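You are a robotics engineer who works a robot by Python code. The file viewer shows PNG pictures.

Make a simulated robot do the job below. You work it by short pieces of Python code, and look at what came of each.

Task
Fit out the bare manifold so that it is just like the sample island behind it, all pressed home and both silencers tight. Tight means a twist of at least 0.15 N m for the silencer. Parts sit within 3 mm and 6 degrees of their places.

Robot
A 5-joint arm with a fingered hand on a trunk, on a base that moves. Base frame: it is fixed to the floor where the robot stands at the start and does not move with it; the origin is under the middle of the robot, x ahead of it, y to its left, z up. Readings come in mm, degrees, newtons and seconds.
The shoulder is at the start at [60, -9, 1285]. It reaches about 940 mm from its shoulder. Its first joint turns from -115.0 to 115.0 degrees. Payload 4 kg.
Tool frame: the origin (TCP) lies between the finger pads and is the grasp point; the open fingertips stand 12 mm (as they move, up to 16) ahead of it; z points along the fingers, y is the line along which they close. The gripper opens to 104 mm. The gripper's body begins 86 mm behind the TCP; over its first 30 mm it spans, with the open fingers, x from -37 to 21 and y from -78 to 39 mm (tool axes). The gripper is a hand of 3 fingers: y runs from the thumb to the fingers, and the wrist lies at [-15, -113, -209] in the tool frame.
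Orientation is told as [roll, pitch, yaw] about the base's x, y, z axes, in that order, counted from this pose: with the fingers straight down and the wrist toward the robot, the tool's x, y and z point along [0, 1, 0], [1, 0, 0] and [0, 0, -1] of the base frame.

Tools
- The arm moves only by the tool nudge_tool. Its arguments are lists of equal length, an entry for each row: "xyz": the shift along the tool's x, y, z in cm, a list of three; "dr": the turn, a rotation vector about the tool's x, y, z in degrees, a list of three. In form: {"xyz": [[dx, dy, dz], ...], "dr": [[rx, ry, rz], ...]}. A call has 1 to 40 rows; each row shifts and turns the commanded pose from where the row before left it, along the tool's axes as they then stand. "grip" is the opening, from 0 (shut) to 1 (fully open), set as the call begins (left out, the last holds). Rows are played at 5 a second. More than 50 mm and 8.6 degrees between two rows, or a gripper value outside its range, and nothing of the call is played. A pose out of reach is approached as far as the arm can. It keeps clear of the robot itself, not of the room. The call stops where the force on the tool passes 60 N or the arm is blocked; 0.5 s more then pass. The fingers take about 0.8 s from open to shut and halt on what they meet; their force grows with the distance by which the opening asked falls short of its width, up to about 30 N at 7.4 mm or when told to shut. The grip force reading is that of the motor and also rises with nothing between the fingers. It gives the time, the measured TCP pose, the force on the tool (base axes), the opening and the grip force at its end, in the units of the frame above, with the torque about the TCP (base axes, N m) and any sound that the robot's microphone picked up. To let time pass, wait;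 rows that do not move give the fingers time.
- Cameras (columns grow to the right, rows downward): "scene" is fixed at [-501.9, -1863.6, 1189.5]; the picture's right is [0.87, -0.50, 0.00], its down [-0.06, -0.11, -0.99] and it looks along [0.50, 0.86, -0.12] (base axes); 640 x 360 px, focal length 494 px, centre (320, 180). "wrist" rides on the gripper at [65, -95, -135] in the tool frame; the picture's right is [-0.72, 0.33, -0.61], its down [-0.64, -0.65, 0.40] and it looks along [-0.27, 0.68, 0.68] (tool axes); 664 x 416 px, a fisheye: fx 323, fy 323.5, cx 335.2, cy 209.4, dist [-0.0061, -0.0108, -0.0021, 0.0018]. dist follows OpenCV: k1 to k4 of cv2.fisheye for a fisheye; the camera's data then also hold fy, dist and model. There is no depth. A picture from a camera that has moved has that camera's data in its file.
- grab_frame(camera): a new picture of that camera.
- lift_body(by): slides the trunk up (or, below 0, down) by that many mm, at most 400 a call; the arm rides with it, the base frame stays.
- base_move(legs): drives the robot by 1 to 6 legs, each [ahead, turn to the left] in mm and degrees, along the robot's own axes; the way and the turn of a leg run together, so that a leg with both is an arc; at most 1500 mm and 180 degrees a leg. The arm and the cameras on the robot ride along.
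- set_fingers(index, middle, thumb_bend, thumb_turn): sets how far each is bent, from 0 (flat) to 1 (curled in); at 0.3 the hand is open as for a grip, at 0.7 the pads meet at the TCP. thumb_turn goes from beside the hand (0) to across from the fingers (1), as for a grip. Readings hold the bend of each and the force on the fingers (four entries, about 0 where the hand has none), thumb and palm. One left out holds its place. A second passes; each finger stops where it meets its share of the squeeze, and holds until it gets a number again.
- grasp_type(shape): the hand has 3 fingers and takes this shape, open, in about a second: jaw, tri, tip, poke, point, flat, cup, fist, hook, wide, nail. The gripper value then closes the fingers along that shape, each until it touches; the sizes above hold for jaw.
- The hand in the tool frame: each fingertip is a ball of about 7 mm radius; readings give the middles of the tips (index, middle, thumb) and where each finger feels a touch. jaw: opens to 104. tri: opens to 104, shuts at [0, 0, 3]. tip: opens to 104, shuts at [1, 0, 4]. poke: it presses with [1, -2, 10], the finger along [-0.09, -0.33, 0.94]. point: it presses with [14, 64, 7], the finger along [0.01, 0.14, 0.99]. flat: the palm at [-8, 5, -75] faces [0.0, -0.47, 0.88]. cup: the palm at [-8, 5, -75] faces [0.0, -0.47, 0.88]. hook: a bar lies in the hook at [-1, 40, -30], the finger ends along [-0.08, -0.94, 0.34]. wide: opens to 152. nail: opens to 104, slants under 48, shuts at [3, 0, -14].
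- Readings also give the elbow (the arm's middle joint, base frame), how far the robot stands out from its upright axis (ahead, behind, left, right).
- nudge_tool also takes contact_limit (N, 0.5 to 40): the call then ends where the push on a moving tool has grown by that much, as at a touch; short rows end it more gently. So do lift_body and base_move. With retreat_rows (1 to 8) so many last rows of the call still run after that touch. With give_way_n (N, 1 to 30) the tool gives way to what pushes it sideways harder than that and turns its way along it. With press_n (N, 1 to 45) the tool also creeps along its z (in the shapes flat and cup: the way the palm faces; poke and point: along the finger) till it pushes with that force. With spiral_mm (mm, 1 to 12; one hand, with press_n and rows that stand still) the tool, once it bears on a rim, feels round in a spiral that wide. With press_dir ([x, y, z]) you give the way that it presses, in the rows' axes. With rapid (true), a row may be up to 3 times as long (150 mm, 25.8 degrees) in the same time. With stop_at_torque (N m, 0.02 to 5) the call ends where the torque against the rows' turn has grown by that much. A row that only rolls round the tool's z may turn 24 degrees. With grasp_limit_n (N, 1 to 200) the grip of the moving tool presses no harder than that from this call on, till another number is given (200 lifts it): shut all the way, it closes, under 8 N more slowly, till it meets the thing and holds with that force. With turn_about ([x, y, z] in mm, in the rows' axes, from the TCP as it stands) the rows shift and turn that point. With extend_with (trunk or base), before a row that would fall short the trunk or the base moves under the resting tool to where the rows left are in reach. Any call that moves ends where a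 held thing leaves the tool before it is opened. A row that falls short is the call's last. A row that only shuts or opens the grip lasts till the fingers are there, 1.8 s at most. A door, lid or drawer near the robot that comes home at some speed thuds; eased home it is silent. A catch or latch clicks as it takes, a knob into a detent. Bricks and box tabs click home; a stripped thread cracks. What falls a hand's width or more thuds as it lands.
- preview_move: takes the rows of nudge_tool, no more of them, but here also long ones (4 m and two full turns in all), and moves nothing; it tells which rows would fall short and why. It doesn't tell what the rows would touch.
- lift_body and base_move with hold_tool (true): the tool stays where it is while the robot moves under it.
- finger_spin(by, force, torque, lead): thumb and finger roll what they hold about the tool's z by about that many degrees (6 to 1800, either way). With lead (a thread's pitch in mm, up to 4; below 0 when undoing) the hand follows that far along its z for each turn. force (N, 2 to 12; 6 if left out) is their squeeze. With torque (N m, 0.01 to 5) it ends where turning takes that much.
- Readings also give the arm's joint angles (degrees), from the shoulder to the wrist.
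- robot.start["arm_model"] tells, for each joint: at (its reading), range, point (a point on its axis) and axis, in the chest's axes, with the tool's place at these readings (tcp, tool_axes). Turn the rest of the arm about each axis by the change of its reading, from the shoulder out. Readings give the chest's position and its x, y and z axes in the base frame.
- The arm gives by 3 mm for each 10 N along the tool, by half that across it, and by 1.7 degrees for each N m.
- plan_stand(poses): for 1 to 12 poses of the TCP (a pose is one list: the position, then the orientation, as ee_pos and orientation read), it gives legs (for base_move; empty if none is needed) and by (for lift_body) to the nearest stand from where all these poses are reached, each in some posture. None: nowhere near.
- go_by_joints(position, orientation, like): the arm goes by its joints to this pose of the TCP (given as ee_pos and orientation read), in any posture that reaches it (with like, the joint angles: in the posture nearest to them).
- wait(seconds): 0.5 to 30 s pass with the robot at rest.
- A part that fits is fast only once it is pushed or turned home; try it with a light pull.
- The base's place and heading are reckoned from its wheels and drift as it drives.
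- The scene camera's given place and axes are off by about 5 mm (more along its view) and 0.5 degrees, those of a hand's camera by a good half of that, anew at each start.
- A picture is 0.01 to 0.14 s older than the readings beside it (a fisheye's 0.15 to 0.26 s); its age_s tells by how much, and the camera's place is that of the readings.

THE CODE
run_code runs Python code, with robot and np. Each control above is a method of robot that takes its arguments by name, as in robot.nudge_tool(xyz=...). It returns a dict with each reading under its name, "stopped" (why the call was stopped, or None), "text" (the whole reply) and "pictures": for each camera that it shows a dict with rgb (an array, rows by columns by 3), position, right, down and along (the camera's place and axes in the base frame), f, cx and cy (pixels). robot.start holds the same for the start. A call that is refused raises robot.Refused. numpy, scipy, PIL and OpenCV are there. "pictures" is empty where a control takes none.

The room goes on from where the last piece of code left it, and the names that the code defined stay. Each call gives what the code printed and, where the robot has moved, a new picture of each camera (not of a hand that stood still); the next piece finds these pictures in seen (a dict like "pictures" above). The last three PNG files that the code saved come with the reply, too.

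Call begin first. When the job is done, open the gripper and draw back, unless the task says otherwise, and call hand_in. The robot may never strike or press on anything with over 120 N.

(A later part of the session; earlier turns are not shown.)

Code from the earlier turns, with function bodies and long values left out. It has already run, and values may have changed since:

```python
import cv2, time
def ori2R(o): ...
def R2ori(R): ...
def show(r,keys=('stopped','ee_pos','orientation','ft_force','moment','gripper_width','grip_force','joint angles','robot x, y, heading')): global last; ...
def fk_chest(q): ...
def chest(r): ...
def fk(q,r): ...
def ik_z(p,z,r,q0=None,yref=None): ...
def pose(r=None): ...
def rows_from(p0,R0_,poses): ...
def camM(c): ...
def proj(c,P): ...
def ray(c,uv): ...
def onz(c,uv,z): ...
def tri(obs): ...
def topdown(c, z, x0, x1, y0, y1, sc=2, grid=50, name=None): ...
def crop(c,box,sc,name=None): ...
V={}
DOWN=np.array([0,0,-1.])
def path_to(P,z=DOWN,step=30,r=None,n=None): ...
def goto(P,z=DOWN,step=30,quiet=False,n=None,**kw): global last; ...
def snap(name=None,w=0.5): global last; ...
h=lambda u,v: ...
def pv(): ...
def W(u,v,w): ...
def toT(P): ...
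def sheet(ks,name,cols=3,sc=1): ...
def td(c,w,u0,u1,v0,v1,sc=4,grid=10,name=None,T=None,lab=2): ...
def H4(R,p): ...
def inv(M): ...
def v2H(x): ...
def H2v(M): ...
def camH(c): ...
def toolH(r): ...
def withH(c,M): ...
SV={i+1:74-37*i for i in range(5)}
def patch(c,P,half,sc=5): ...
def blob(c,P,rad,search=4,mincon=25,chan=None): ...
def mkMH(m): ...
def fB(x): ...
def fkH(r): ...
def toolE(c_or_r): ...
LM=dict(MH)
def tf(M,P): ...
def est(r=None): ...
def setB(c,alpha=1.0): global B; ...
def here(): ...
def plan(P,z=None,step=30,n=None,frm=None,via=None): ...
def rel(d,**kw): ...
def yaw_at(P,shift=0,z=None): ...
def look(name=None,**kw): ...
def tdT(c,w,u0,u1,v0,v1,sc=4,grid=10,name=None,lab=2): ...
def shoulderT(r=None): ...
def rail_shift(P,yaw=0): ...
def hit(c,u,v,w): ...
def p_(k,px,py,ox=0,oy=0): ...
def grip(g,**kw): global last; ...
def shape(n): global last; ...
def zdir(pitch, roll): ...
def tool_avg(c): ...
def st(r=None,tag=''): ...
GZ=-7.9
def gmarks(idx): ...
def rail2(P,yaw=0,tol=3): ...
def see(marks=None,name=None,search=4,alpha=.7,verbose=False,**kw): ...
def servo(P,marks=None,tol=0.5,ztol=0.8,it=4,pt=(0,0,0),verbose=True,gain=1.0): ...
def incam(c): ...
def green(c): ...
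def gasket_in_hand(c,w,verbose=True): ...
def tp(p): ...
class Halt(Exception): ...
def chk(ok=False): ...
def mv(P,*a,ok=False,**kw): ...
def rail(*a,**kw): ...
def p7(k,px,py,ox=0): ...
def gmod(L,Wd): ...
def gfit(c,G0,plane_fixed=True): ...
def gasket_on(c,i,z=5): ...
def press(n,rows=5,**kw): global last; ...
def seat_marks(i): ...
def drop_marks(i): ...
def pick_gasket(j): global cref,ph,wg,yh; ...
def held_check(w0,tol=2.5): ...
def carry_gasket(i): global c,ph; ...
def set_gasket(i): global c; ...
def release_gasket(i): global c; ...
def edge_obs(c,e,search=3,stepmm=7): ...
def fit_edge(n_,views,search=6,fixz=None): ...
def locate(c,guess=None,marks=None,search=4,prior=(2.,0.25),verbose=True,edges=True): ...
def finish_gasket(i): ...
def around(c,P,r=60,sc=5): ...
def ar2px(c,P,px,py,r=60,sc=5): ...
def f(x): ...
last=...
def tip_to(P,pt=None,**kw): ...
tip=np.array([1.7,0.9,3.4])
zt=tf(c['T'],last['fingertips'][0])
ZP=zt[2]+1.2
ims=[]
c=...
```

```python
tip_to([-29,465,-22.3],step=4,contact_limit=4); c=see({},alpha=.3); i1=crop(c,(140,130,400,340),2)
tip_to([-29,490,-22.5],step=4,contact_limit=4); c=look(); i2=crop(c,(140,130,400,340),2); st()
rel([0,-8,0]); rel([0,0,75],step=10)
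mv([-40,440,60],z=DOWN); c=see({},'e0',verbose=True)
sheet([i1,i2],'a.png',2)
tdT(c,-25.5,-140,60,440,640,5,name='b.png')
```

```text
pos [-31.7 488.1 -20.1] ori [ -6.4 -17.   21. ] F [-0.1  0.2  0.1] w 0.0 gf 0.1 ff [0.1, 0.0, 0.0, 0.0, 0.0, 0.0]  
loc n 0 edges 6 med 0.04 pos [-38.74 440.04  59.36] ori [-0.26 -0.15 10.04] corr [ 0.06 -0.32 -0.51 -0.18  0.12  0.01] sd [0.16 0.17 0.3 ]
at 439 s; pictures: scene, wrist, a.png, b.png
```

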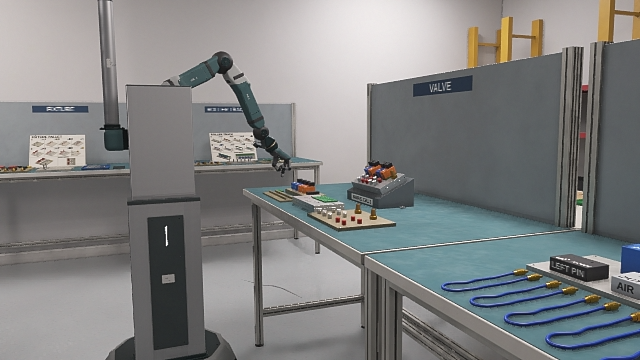

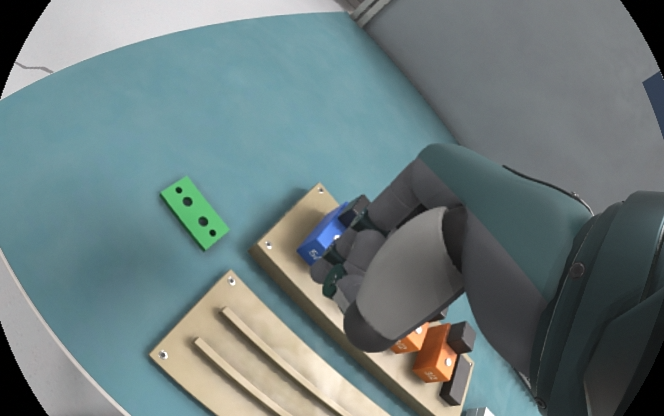

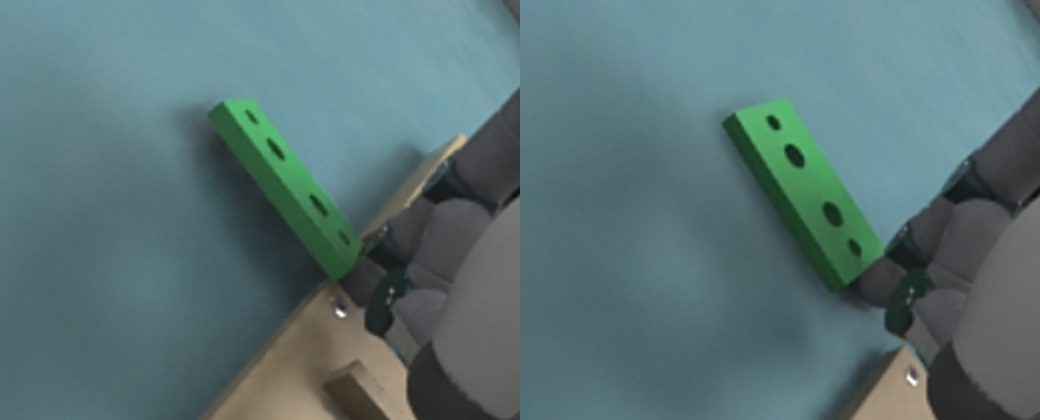

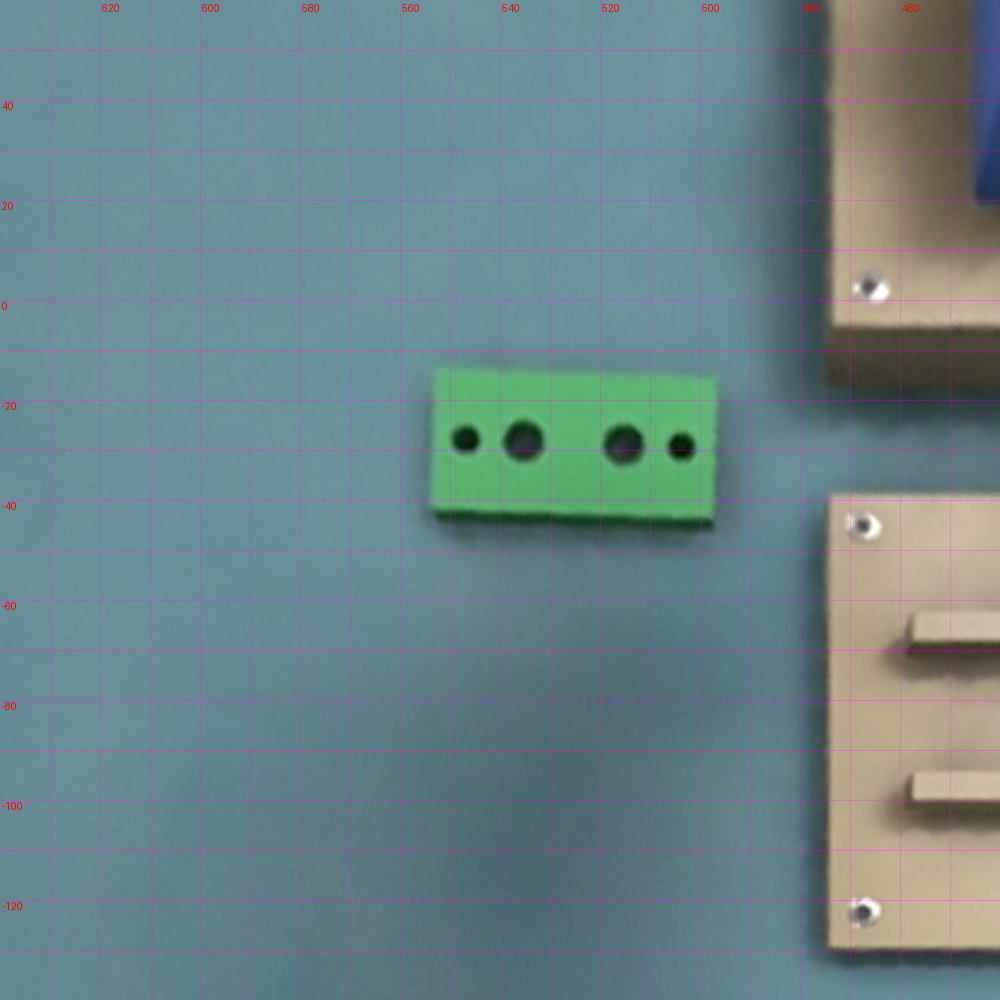

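```python
def gasket_find(c,z,box,verbose=True):
    u0,u1,v0,v1=box; sc=4
    im=np.array(tdT(c,z,u0,u1,v0,v1,sc,grid=0)).astype(np.float32); g=im[...,1]-0.5*(im[...,0]+im[...,2])
    m=((g>32)&(im[...,1]>95)&(im[...,1]-im[...,2]>25)).astype(np.uint8); n,lab,stt,cen=cv2.connectedComponentsWithStats(m); k=1+np.argmax(stt[1:,4])
    ys,xs=np.nonzero(lab==k); P=np.c_[u1-(ys+.5)/sc,v1-(xs+.5)/sc].astype(np.float32)
    (cx,cy),(a,b),ang=cv2.minAreaRect(P)
    if a<b: a,b,ang=b,a,ang+90
    ang=(ang+90)%180-90
    cc=green(c['cT']); d=np.array([np.cos(np.radians(ang)),np.sin(np.radians(ang))]); pts=[]
    for du,rad in ((-21.5,2.8),(-10,4),(10,4),(21.5,2.8)):
        bb=blob(cc,(cx+du*d[0],cy+du*d[1],z),rad,3.5)
        if bb: pts.append((du,*bb[1][:2]))
    if len(pts)>=3:
        pts=np.array(pts); A=np.c_[np.ones(len(pts)),pts[:,0]]; sol=np.linalg.lstsq(A,pts[:,1:],rcond=None)[0]
        cx,cy=sol[0]; ang=np.degrees(np.arctan2(sol[1,1],sol[1,0]))
    if verbose: print('gasket at',round(cx,2),round(cy,2),'alpha',round(ang,2),'size',round(a,1),round(b,1),'holes',len(pts))
    return np.array([cx,cy,z]),ang
def gm_at(g,a):
    d=np.array([np.cos(np.radians(a)),np.sin(np.radians(a)),0]); return {f'x{du}':(*(g+du*d),rad) for du,rad in ((-21.5,2.8),(-10,4),(10,4),(21.5,2.8))}
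g,al=gasket_find(c,-25.4,(-100,40,480,600)); xm=gm_at(g,al)
mv([-50,440,80]); print(rail(g,8)); 
mv([g[0],g[1]-3,50]); shape('nail'); grip(0.38); print(last['fingertips'],last['gripper_width'])
c=see(xm,search=8,alpha=1,verbose=True)
ft=np.array(last['fingertips']); mid=(ft[0]+ft[2])/2
c=servo([g[0],g[1],-10],xm,tol=.8,ztol=2,pt=mid); print(tf(c['T'],last['fingertips']).round(1))
crop(c,(200,150,460,380),4,'a.png')
```

```text
gasket at -28.84 525.18 alpha 88.01 size 56.9 29.1 holes 4
102.34617103908388
[[2.5, 23.4, -14.9], [-10.0, -4.4, -49.3], [2.0, -26.3, -15.6]] 38.7
loc n 4 edges 4 med 0.05 pos [-29.57 523.45  49.6 ] ori [-0.23 -0.44  7.86] corr [-0.18 -0.67  1.16 -0.11 -0.16  0.03] sd [0.39 0.25 0.43]
  servo n 4 err [  1.74   0.19 -73.96] ori [-0.21 -0.43  7.88]
  servo n 4 err [-0.25  1.74 -0.66] ori [-0.17 -0.11  7.92]
  servo n 4 err [-0.5  -1.27 -0.32] ori [ 0.04 -0.17  8.06]
  servo n 4 err [-0.16 -0.03 -0.05] ori [-0.07 -0.14  7.98]
[[ -1.4 529.1 -10. ]
 [-31.6 514.   22.1]
 [-55.9 521.3  -9.9]]
at 450 s; pictures: scene, wrist, a.png
```

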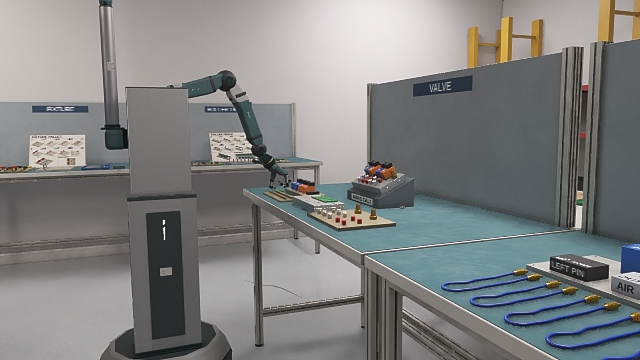

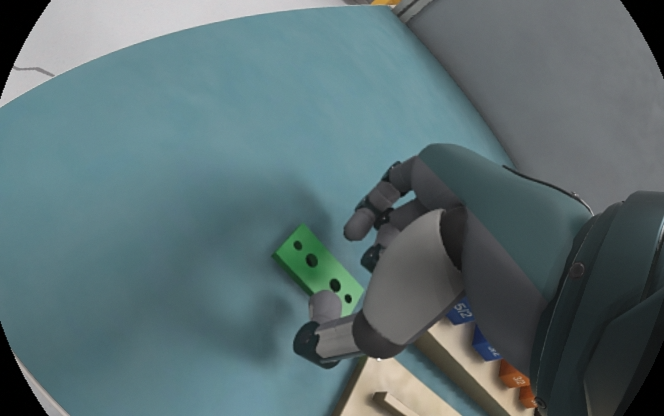

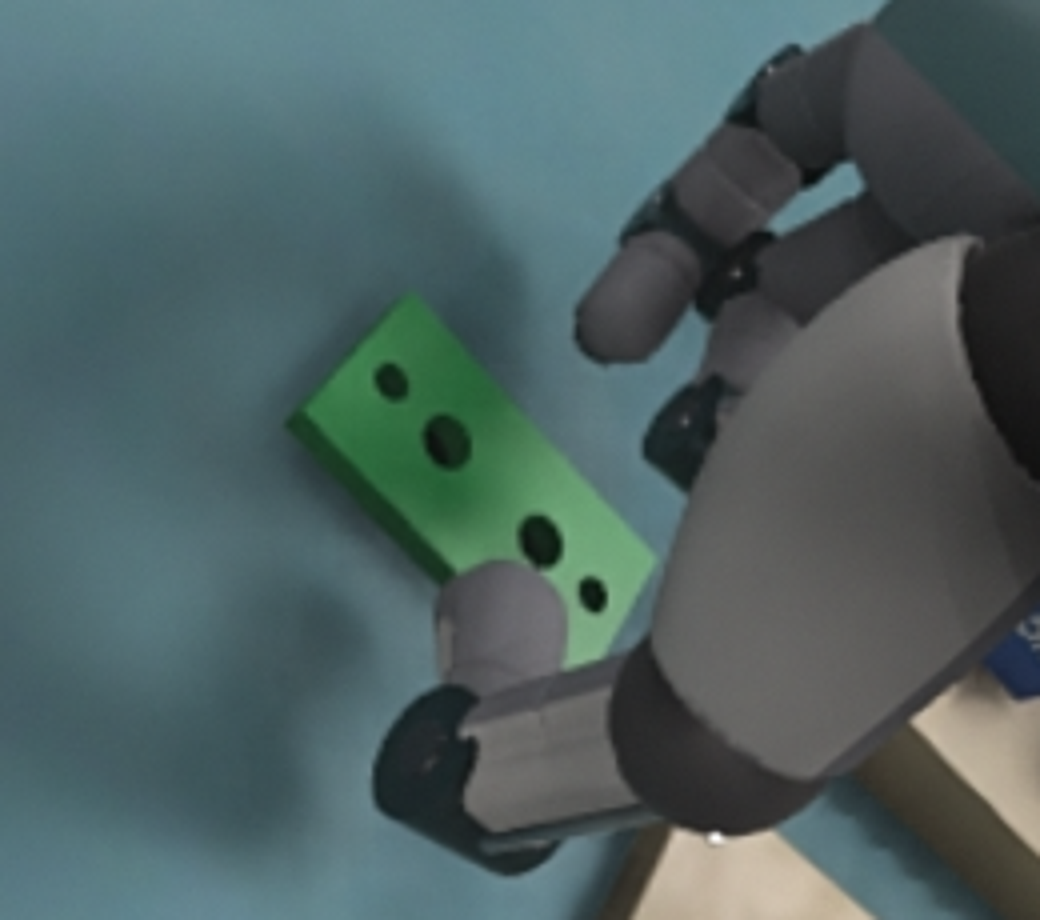

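```python
rel([0,0,-18],step=1.5,contact_limit=2.5,ok=True); st(); c=see(xm,verbose=True); print(tf(c['T'],last['fingertips']).round(1))
press(3,4); st()
press(3,6,grip=0.15,grasp_limit_n=5); st(); print(last['fingertips'])
c1=look()
rel([0,0,10],step=4,ok=True); st(); c2=look()
sheet([crop(c1,(240,190,420,350),4),crop(c2,(240,190,420,350),4)],'a.png',2)
```

```text
pos [-26.6 524.  -37.6] ori [-0.2 -0.4  8.1] F [-0.6  0.6  2.4] w 40.1 gf 0.0 ff [2.3, 0.0, 0.0, 0.1, 0.0, 0.0] STOP stopped in row 11: the force on the tool changed by as much as was asked; the commanded po {'touch': [[5.0, 23.2, -6.7], None, None]}
 pos [-26.7 524.  -37.5] ori [-0.2 -0.4  8.1] F [-0.6  0.6  2.4] w 40.1 gf 0.0 ff [2.3, 0.0, 0.0, 0.1, 0.0, 0.0] STOP stopped in row 11: the force on the tool changed by as much as was asked; the commanded po {'touch': [[5.0, 23.2, -6.7], None, None]}
loc n 2 edges 3 med 0.03 pos [-26.64 523.97 -37.74] ori [-0.13 -0.31  7.93] corr [ 0.02 -0.2  -0.66  0.05  0.1  -0.16] sd [0.24 0.18 0.32]
[[ -0.7 528.8 -23.8]
 [-30.6 514.3   8.7]
 [-54.9 521.6 -23.4]]
 pos [-27.3 523.9 -37.6] ori [-0.2 -0.4  8. ] F [-0.7  0.   2.6] w 40.7 gf 0.1 ff [3.1, 0.0, 0.1, 0.1, 0.0, 0.0]  {'touch': [[4.3, 24.7, -6.3], None, None]}
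 pos [-27.2 523.9 -37.5] ori [-0.1 -0.4  8.1] F [-0.5 -0.2  2.8] w 23.4 gf 4.9 ff [7.5, 0.0, 0.0, 0.0, 6.4, 0.0]  {'touch': [[2.6, 12.6, -10.8], None, [-1.4, -16.0, -8.9]]}
[[2.3, 17.9, -14.1], [-8.9, -2.9, -56.3], [1.2, -20.7, -14.3]]
 pos [-27.9 525.2 -28.8] ori [-0.1 -0.3  8.1] F [-0.5 -0.1 -0.4] w 22.8 gf 5.0 ff [4.5, 0.0, 0.0, 0.0, 4.6, 0.0]  {'touch': [[1.9, 13.0, -11.1], None, [-0.8, -16.1, -9.2]]}
at 458 s; pictures: scene, wrist, a.png
```

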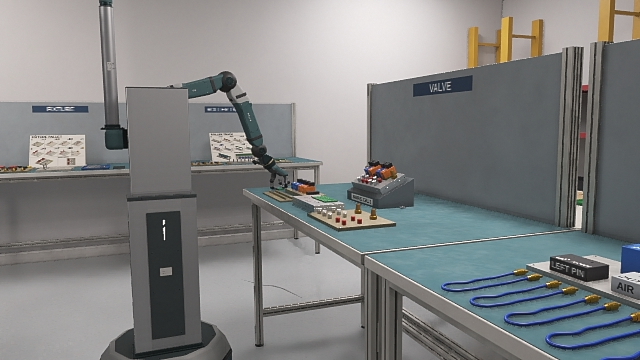

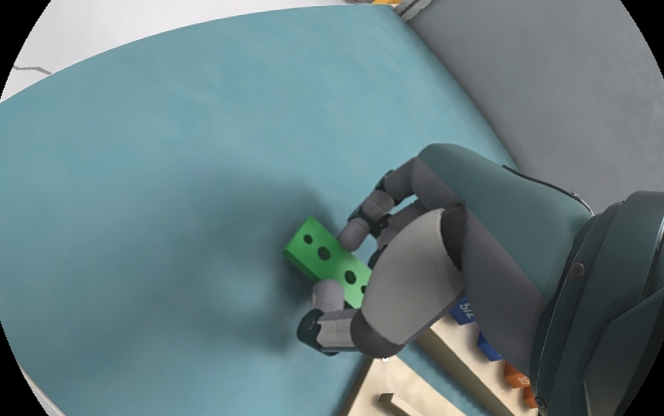

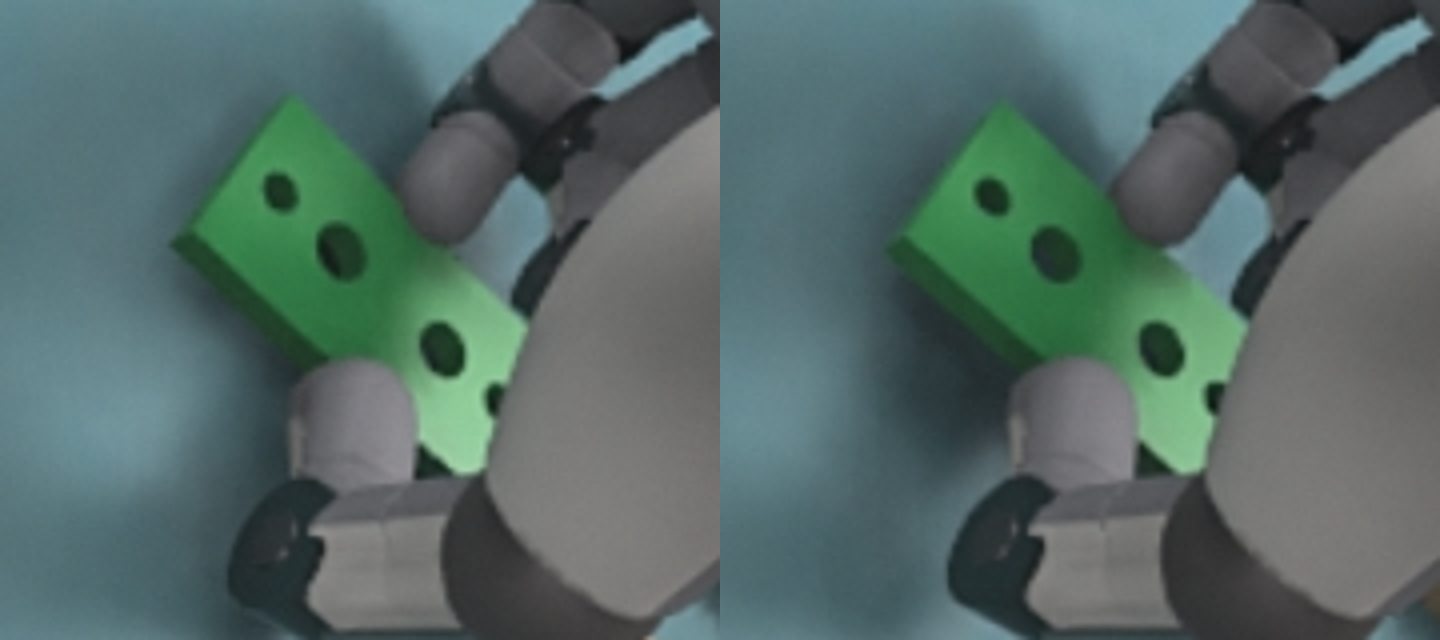

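```python
w0=last['gripper_width']; gp=np.array([1.0,-1.5,-7.0])
mv([-84,524,-11],via=[[-28,524,-11]],step=8); held_check(w0)
mv([-84,420,-11],step=8); held_check(w0)
c=see({},verbose=True,search=6)
def zroll(psi,lean):
    # hand leans toward -x_tool by lean degrees, closing line at yaw psi
    x=np.array([-np.sin(np.radians(psi)),np.cos(np.radians(psi)),0]); return DOWN*np.cos(np.radians(lean))+x*np.sin(np.radians(lean))
mv([-84,300,-11],z=zroll(-25,7.5),step=8); held_check(w0)
c=see({},verbose=True); print(tf(c['T'],gp).round(1),last['joint angles'])
sheet([crop(c,(200,160,440,380),4)],'a.png',1)
```

```text
loc n 0 edges 6 med 0.04 pos [-83.34 421.22  -9.89] ori [-0.01 -0.23 -2.59] corr [-1.02 -0.05  0.31  0.09  0.07 -0.07] sd [0.17 0.08 0.38]
loc n 0 edges 7 med 0.02 pos [-84.75 298.91 -11.89] ori [  7.55  -0.33 -26.11] corr [-0.09  0.48  0.27  0.04 -0.05 -0.14] sd [0.08 0.18 0.08]
[-86.1 299.7  -4.8] [107.4, 60.0, 0.0, 107.9, 0.0, -25.8, 12.3]
at 468 s; pictures: scene, wrist, a.png
```

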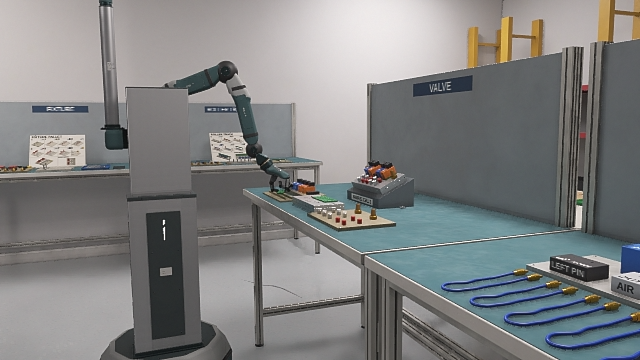

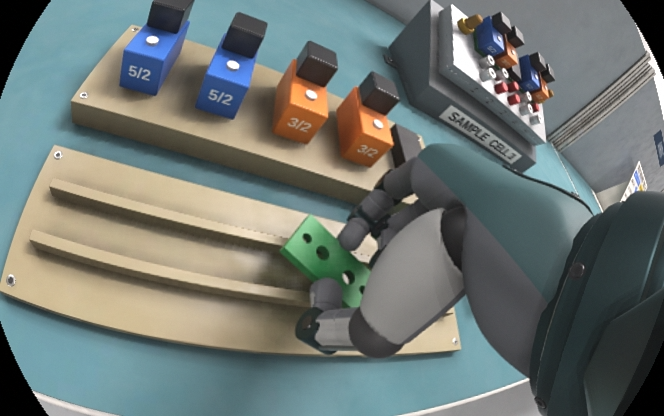

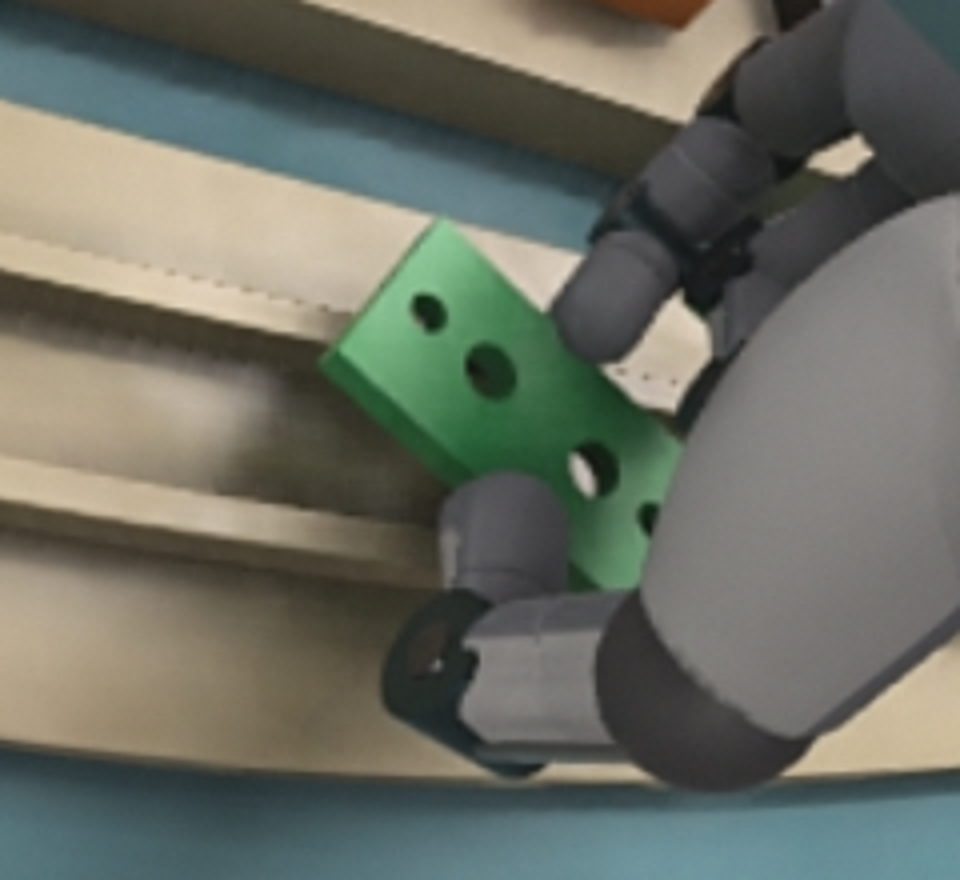

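```python
rel([1.0,0,-2]); rel([0,0,-6.5],step=1,contact_limit=1.5,ok=True); st()
c=see({}); print(tf(c['T'],gp).round(1))
grip(0.36); st(); rel([0,0,12],step=3); mv([-90,280,50],z=DOWN,via=[[-84,300,30]]); c=see({},verbose=True)
g,al=gasket_find(c,GZ,(-130,-40,240,360))
tdT(c,GZ,-135,-35,200,400,6,name='a.png')
```

```text
pos [-83.5 299.  -18.5] ori [  7.6  -0.2 -26.1] F [ 0.9 -0.5 -0.3] w 22.7 gf 4.8 ff [5.3, 0.1, 0.0, 0.1, 5.5, 0.1]  {'touch': [[1.2, 12.8, -11.2], None, [0.4, -15.1, -8.4]]}
[-84.5 299.9 -11.1]
 pos [-83.2 299.2 -18.1] ori [  7.6  -0.3 -26.1] F [-0.1 -0.1 -0.1] w 37.9 gf 0.1 ff [0.0, 0.1, 0.0, 0.0, 0.0, 0.0]  
loc n 0 edges 7 med 0.02 pos [-91.32 278.4   49.02] ori [ -0.16  -0.54 -17.56] corr [-0.37 -0.31 -0.54 -0.16  0.01 -0.09] sd [0.11 0.31 0.3 ]
gasket at -83.16 299.83 alpha 58.29 size 56.8 30.0 holes 4
at 475 s; pictures: scene, wrist, a.png
```

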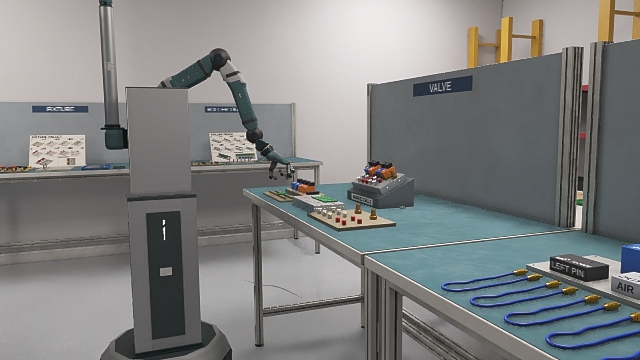

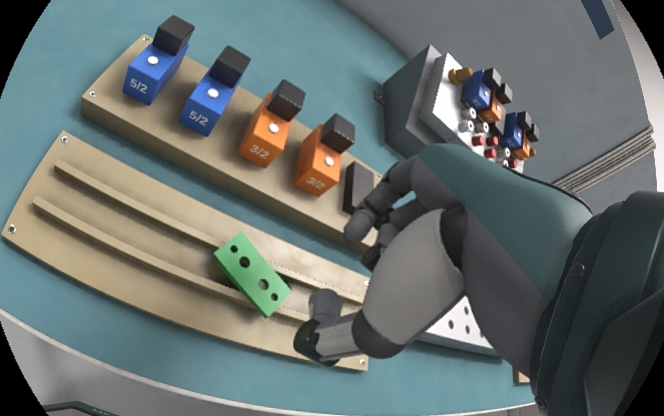

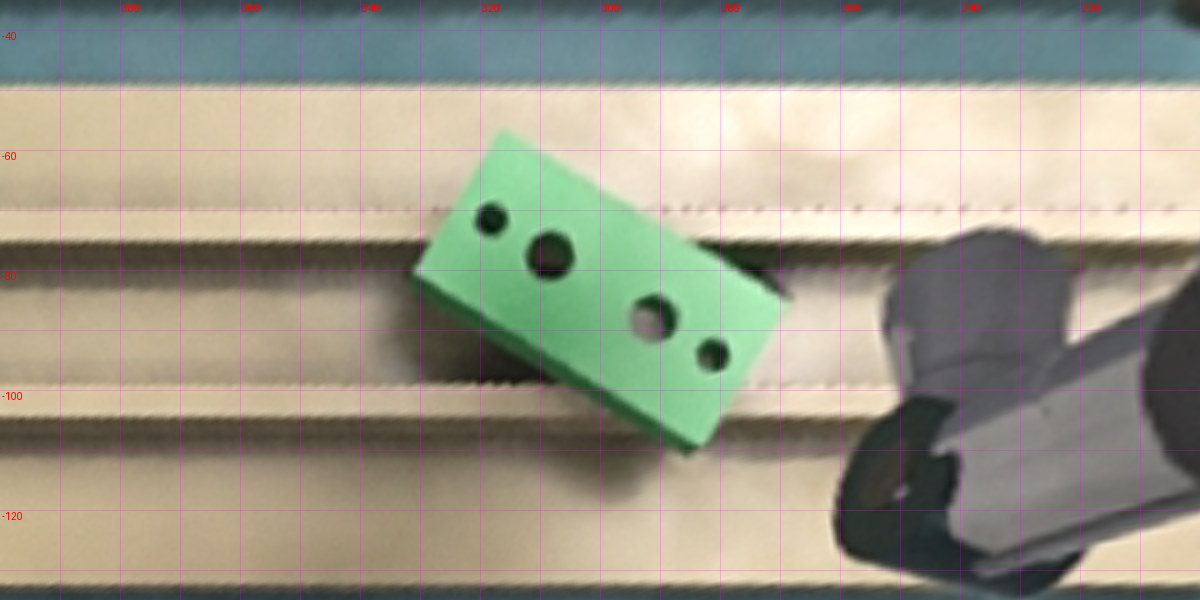

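```python
mv([-80,400,70]); shape('poke')
print(rail([0,SV[1],20],0))
mv([-60,100,60]); c=see(LM,search=10,alpha=1,verbose=True); print(rail_shift([0,SV[1],20],0))
rail([0,SV[1],20],0,tol=3)
mv([-85,260,45]); c=see({},search=6,alpha=1,verbose=True); print(last['fingertips'],yaw_at([-84,300,0]))
g,al=gasket_find(c,GZ,(-130,-40,240,360))
def push_side(g,al,end,side,dist,z=-8):
    d=np.array([np.cos(np.radians(al)),np.sin(np.radians(al)),0]); n=np.array([-d[1],d[0],0])*side
    ct=g+d*end*22+n*13.8; p0=ct+n*11; p1=ct+n*(7-dist); p0[2]=p1[2]=z
    print('push',p0.round(1),p1.round(1))
    tip_to(p0+[0,0,22]); servo(p0+[0,0,12],{},tol=1,ztol=2,pt=tip,verbose=False)
    tip_to(p0,step=3,contact_limit=2); c=see({}); print(tf(c['T'],tip).round(1))
    tip_to(p1,step=2,contact_limit=3,ok=True); st()
    rel(n*3); rel([0,0,30],step=8); mv([-85,g[1]-35,45]); c=see({},verbose=False)
    return c
c=push_side(g,al,+1,+1,10)
g,al=gasket_find(c,GZ,(-130,-40,240,360))
tdT(c,GZ,-135,-35,200,400,6,name='a.png')
```

```text
-371.1465879582251
loc n 6 edges 9 med 0.02 pos [-62.23 104.05  59.73] ori [ 0.01 -0.06  2.12] corr [-0.08  3.14 -0.07 -0.09  0.04 -0.15] sd [0.09 0.1  0.14]
-10.059612702976755
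loc n 0 edges 8 med 0.03 pos [-83.75 262.19  48.35] ori [-0.2  -0.06 19.53] corr [ 0.47 -0.22  0.97 -0.29 -0.06  0.01] sd [0.14 0.24 0.15]
[[2.6, 0.9, 2.7], [-8.6, -3.5, -46.8], [6.4, -2.9, -40.6]] 23.28076807753875
gasket at -83.01 300.35 alpha 58.32 size 57.4 29.3 holes 4
push [-92.6 332.1  -8. ] [-80.7 324.7  -8. ]
[-93.  331.9  -8.4]
 pos [-80.6 324.7  -5. ] ori [ 0.1  0.  25.3] F [ 0.4  0.6 -0.1] w 0.0 gf 0.0 ff [0.0, 0.1, 0.0, 0.0, 0.0, 0.1]  
gasket at -78.94 296.87 alpha 46.48 size 57.8 30.0 holes 4
at 498 s; pictures: scene, wrist, a.png
```

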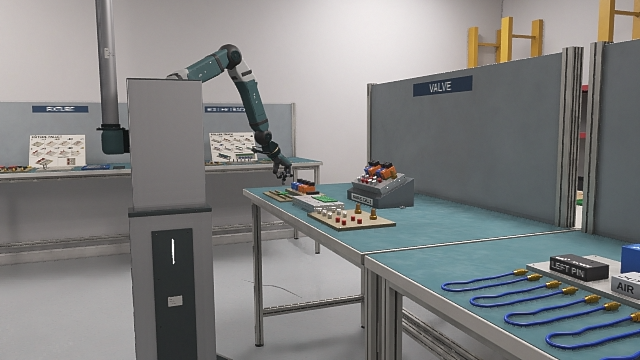

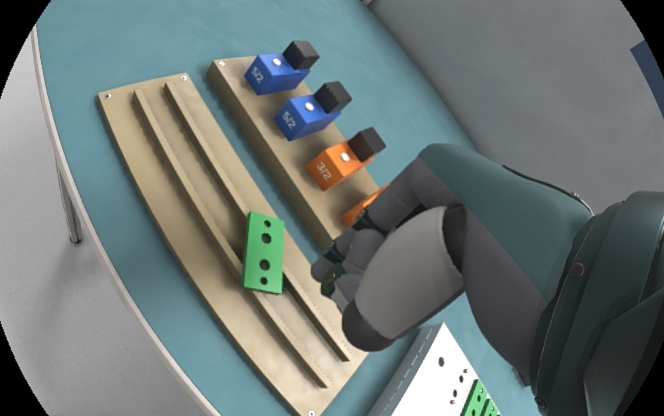

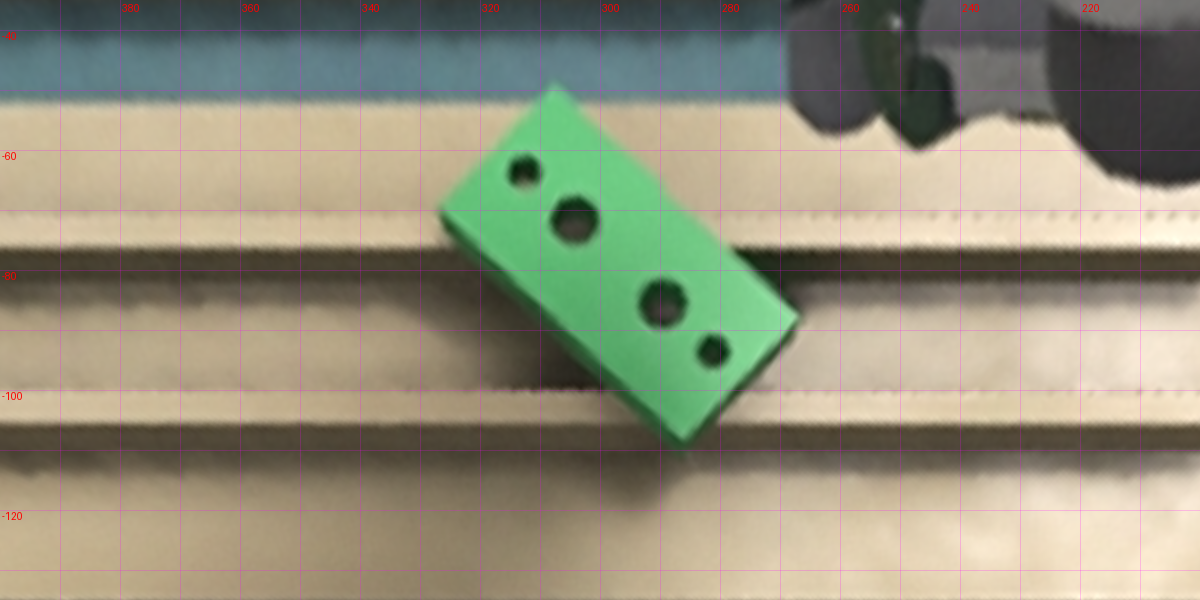

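```python
c=push_side(g,al,-1,-1,15,z=-6.7)
g,al=gasket_find(c,GZ,(-130,-40,240,360)); print(yaw_at(g),yaw_at([0,74,12]))
tdT(c,GZ,-135,-35,200,400,6,name='a.png')
```

```text
push [-76.1 263.8  -6.7] [-89.9 276.9  -6.7]
[-75.9 262.9  -6. ]
 pos [-89.3 274.9  -4.2] ori [ 0.2 -0.2 20.9] F [-0.5  1.  -0.7] w 0.0 gf 0.1 ff [0.0, 0.0, 0.0, 0.0, 0.1, 0.0]  
gasket at -84.58 304.2 alpha 30.37 size 57.8 29.7 holes 4
23.706444492719534 0.0814402897835744
at 509 s; pictures: scene, wrist, a.png
```

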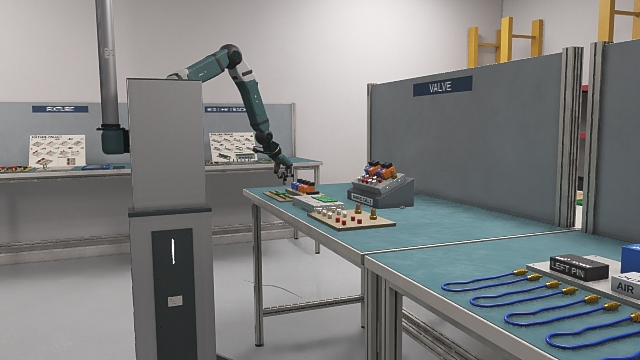

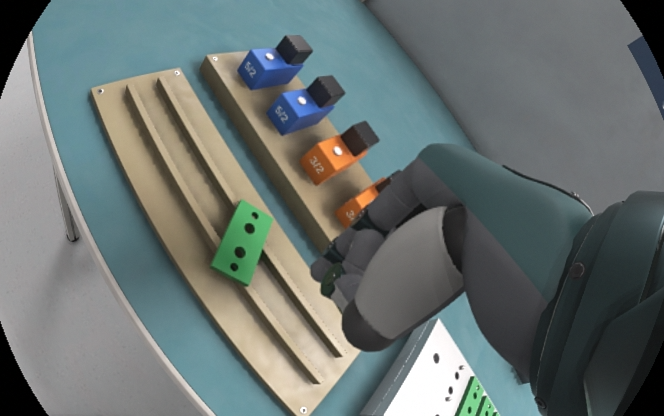

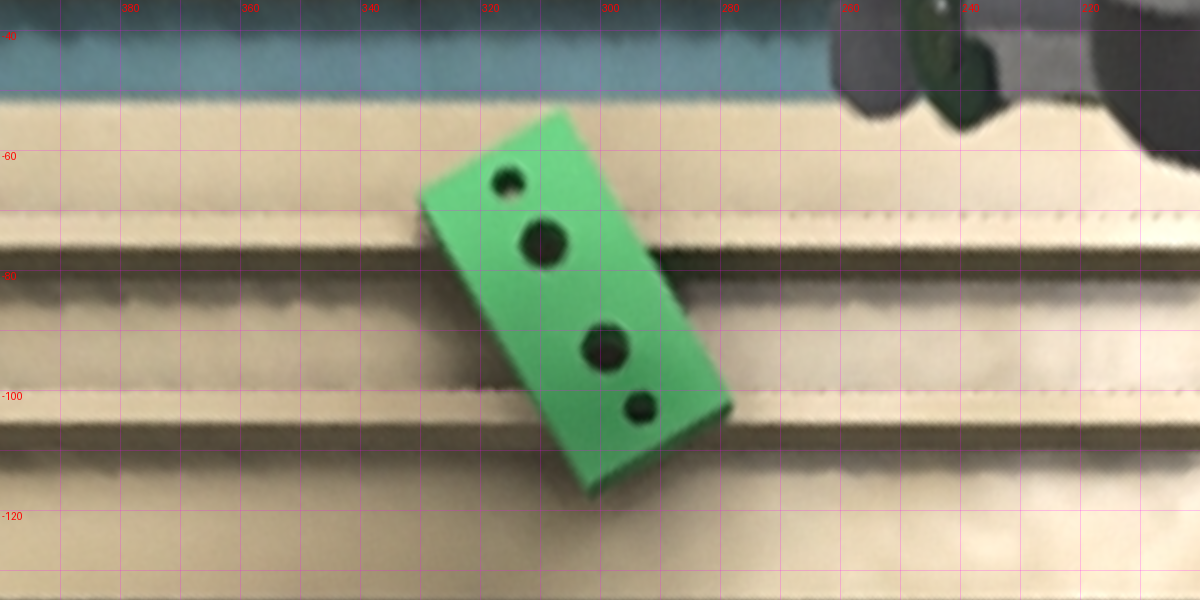

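```python
c=push_side(g,al,+1,+1,6.3,z=-5.0)
g,al=gasket_find(c,GZ,(-130,-40,240,360)); print(yaw_at(g),yaw_at([0,74,12]))
tdT(c,GZ,-135,-35,200,400,6,name='a.png')
```

```text
push [-78.1 336.7  -5. ] [-72.9 327.8  -5. ]
[-77.8 337.5  -5. ]
 pos [-73.4 326.   -2.3] ori [ 0.  -0.1 25.3] F [-0.7  0.2  0.3] w 0.0 gf 0.0 ff [0.0, 0.0, 0.1, 0.0, 0.0, 0.0]  
gasket at -83.06 301.49 alpha 24.01 size 57.8 29.5 holes 4
23.406708424000772 0.07031426279272641
at 519 s; pictures: scene, wrist, a.png
```

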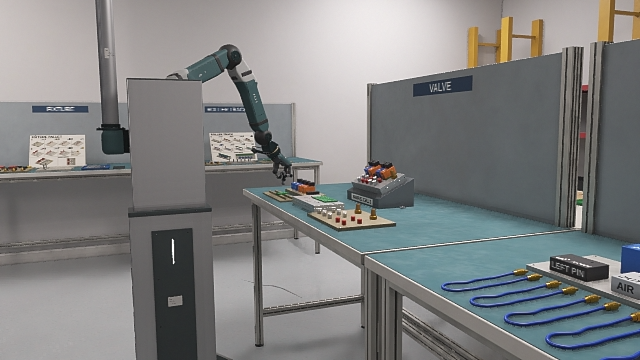

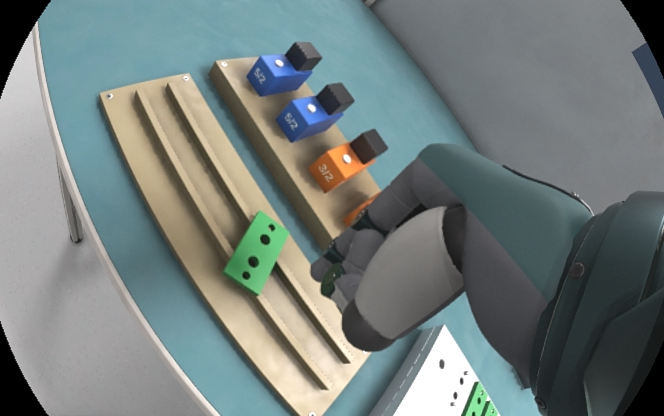

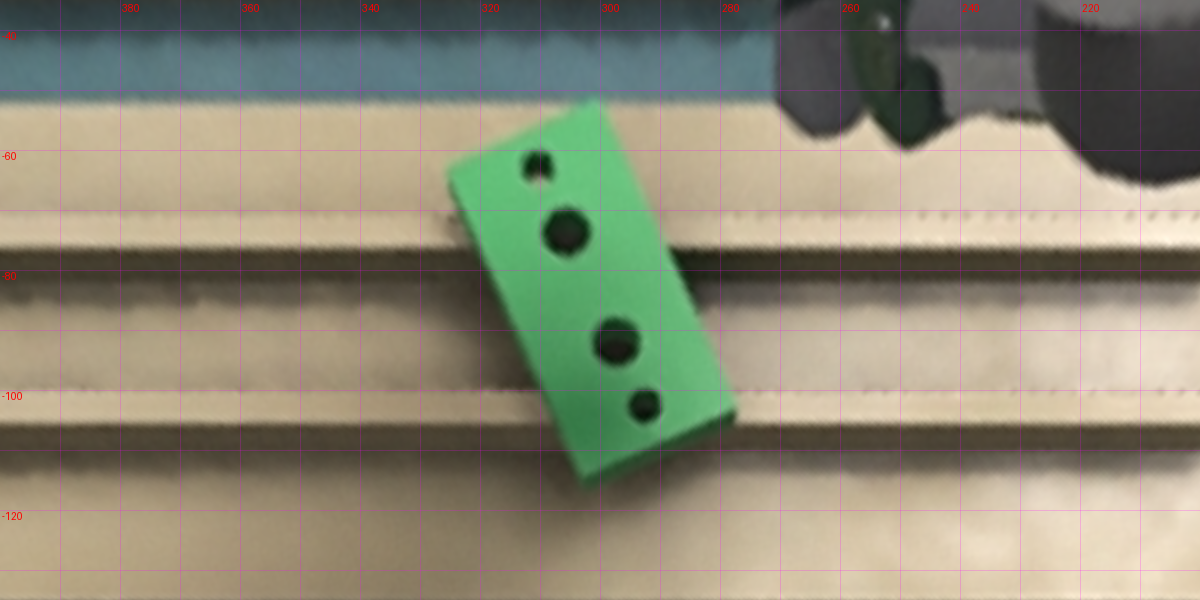

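```python
shape('tri'); grip(0.67); xm=gm_at(g,al)
mv([g[0],g[1],14]); c=servo([g[0],g[1],12],xm,tol=1,ztol=2,verbose=False)
rel([0,0,-5.3-c['T'][2,3]],step=4,contact_limit=4)
c=servo([g[0],g[1]+.2,-6.0],xm,tol=.8,ztol=.4,verbose=False,gain=.8); print('at pick',c['T'][:3,3].round(2),R2ori(c['T'][:3,:3]).round(2))
wg=GZ-c['T'][2,3]
grip(0.47,grasp_limit_n=5); st(); chk()
cref=look(); ph,yh=gasket_in_hand(cref,wg); w0=last['gripper_width']
rel([0,0,14],step=4); st(); held_check(w0)
c=look(); gasket_in_hand(c,wg)
mv([0,SV[1],24],via=[[-84,215,10],[-70,185,24]],step=10); held_check(w0)
c=see(LM,search=6,alpha=1,verbose=True); p2,y2=gasket_in_hand(c,wg); ph=np.array([p2[0],p2[1]-.15,wg])
mv([0,SV[1],15-wg]); 
c=servo([0,SV[1],13.2],LM,tol=.45,ztol=.9,pt=tp(ph),it=5,gain=.8); held_check(w0); st()
set_gasket(1); finish_gasket(1)
```

```text
at pick [-82.88 301.99  -6.32] [-0.11 -0.15 23.01]
 pos [-83.4 301.8  -6.7] ori [ 0.2  0.  23. ] F [-0.1 -0.1 -0. ] w 52.3 gf 4.7 ff [2.3, 2.3, 0.0, 0.1, 4.5, 0.0]  {'touch': [[9.2, 27.5, 2.9], [-10.0, 27.1, 4.1], [0.2, -29.4, 2.2]]}
in hand [[-10.0, -10.08, -0.97], [10.0, 10.33, -0.75], [21.5, 22.16, -0.63]] centre 0.14 -0.86 yaw 0.61 scale 1.023
 pos [-84.1 301.3   7.6] ori [ 0.2  0.  23. ] F [ 0.1  0.3 -0.3] w 52.0 gf 4.8 ff [2.3, 2.1, 0.0, 0.0, 4.6, 0.1]  {'touch': [[8.3, 26.5, 3.6], [-9.7, 26.2, 3.7], [-0.2, -29.7, 3.1]]}
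in hand [[-10.0, -9.99, -1.02], [10.0, 10.18, -0.69], [21.5, 22.18, -0.55]] centre 0.15 -0.86 yaw 0.85 scale 1.02
loc n 3 edges 8 med 0.04 pos [ 0.66 74.91 26.68] ori [ 0.12  0.07 -0.08] corr [-0.08 -0.17  1.61  0.02  0.07  0.32] sd [0.08 0.05 0.12]
in hand [[-10.0, -10.58, -0.34], [10.0, 9.76, -0.15], [21.5, 22.06, -0.3]] centre -0.33 -0.28 yaw 0.12 scale 1.034
  servo n 3 err [ 0.23  0.9  -2.08] ori [ 0.06  0.06 -0.12]
  servo n 3 err [-0.21 -0.03  0.02] ori [ 0.11  0.08 -0.1 ]
 pos [ 0.6 74.5 14.9] ori [ 0.1  0.  -0.1] F [0.4 0.2 0. ] w 51.6 gf 5.3 ff [2.2, 2.5, 0.0, 0.0, 4.7, 0.1]  {'touch': [[8.3, 26.4, 3.9], [-8.4, 27.0, 4.1], [-0.1, -29.4, 2.6]]}
e [ -0.82   0.45 -10.32]
TCP [ 0.23 74.37 11.9 ] gasket [-0.1  73.95 10.32] [ 0.07  0.05 -0.1 ]
in hand [[-10.0, -10.62, -0.19], [10.0, 9.89, -0.1], [21.5, 22.02, -0.18]] centre -0.32 -0.16 yaw 0.03 scale 1.035
 pos [ 0.  74.5 11.8] ori [ 0.   0.  -0.1] F [-0.2 -0.3 -0.2] w 52.4 gf 5.0 ff [2.3, 2.4, 0.1, 0.0, 4.7, 0.0]  {'touch': [[8.8, 26.9, 3.7], [-9.7, 27.0, 4.5], [-0.5, -29.2, 2.6]]}
gasket now [-0.09 74.21 10.32]
loc n 8 edges 9 med 0.04 pos [-17.5   51.28  42.1 ] ori [ 0.03 -0.04 -2.28] corr [-1.    0.95 -0.84 -0.07 -0.04 -0.17] sd [0.07 0.06 0.08]
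[[0.18, -0.02], [-0.08, -0.45]]
at 544 s; pictures: scene, wrist, a.png
```

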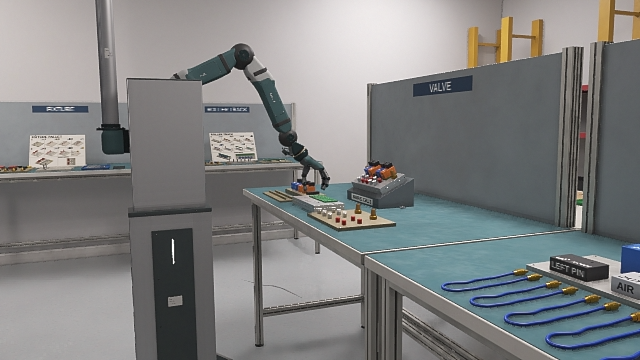

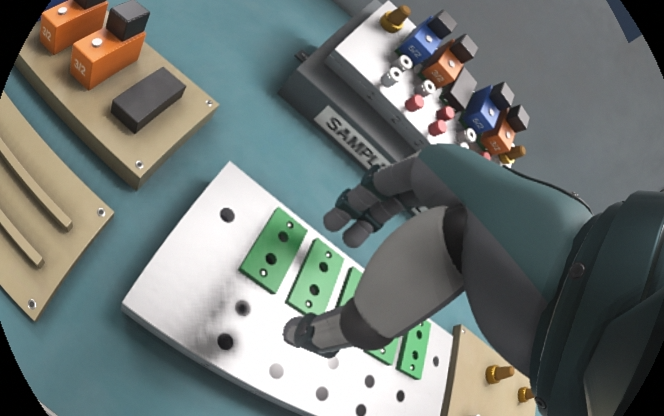

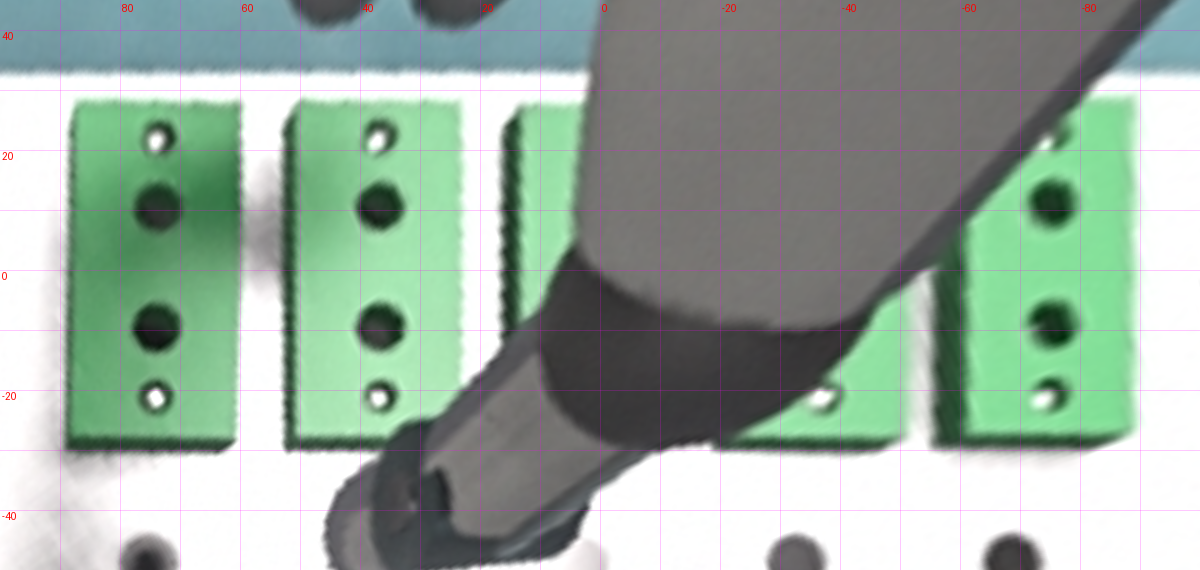

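```python
mv([0,60,75]); print(rail([34,215,0]))
mv([-40,180,60]); c=see({},'v0',search=9,alpha=1,verbose=True)
mv([40,165,70]); c=see({},'v1',verbose=True)
mv([34,215,65]); c=see({},'v2',verbose=True)
sheet([tdT(V[k],1.5,-10,80,185,300,7) for k in ('v0','v1','v2')]+[tdT(V['g3'],1.5,-10,80,185,300,7)],'a.png',2)
```

```text
141.57606245103878
loc n 0 edges 9 med 0.02 pos [-39.38 175.53  57.59] ori [ 0.06 -0.01 -3.89] corr [ 0.67 -2.51 -0.45 -0.04 -0.   -0.07] sd [0.1  0.16 0.22]
loc n 0 edges 6 med 0.03 pos [ 39.16 164.67  70.44] ori [-0.07  0.25 -4.37] corr [ 0.7   0.8   0.8  -0.05  0.25  0.12] sd [0.25 0.32 0.37]
loc n 0 edges 6 med 0.03 pos [ 35.36 217.31  63.83] ori [ 0.1   0.23 -0.02] corr [-0.11 -0.08 -0.06 -0.1   0.03 -0.01] sd [0.22 0.42 0.33]
at 552 s; pictures: scene, wrist, a.png
```

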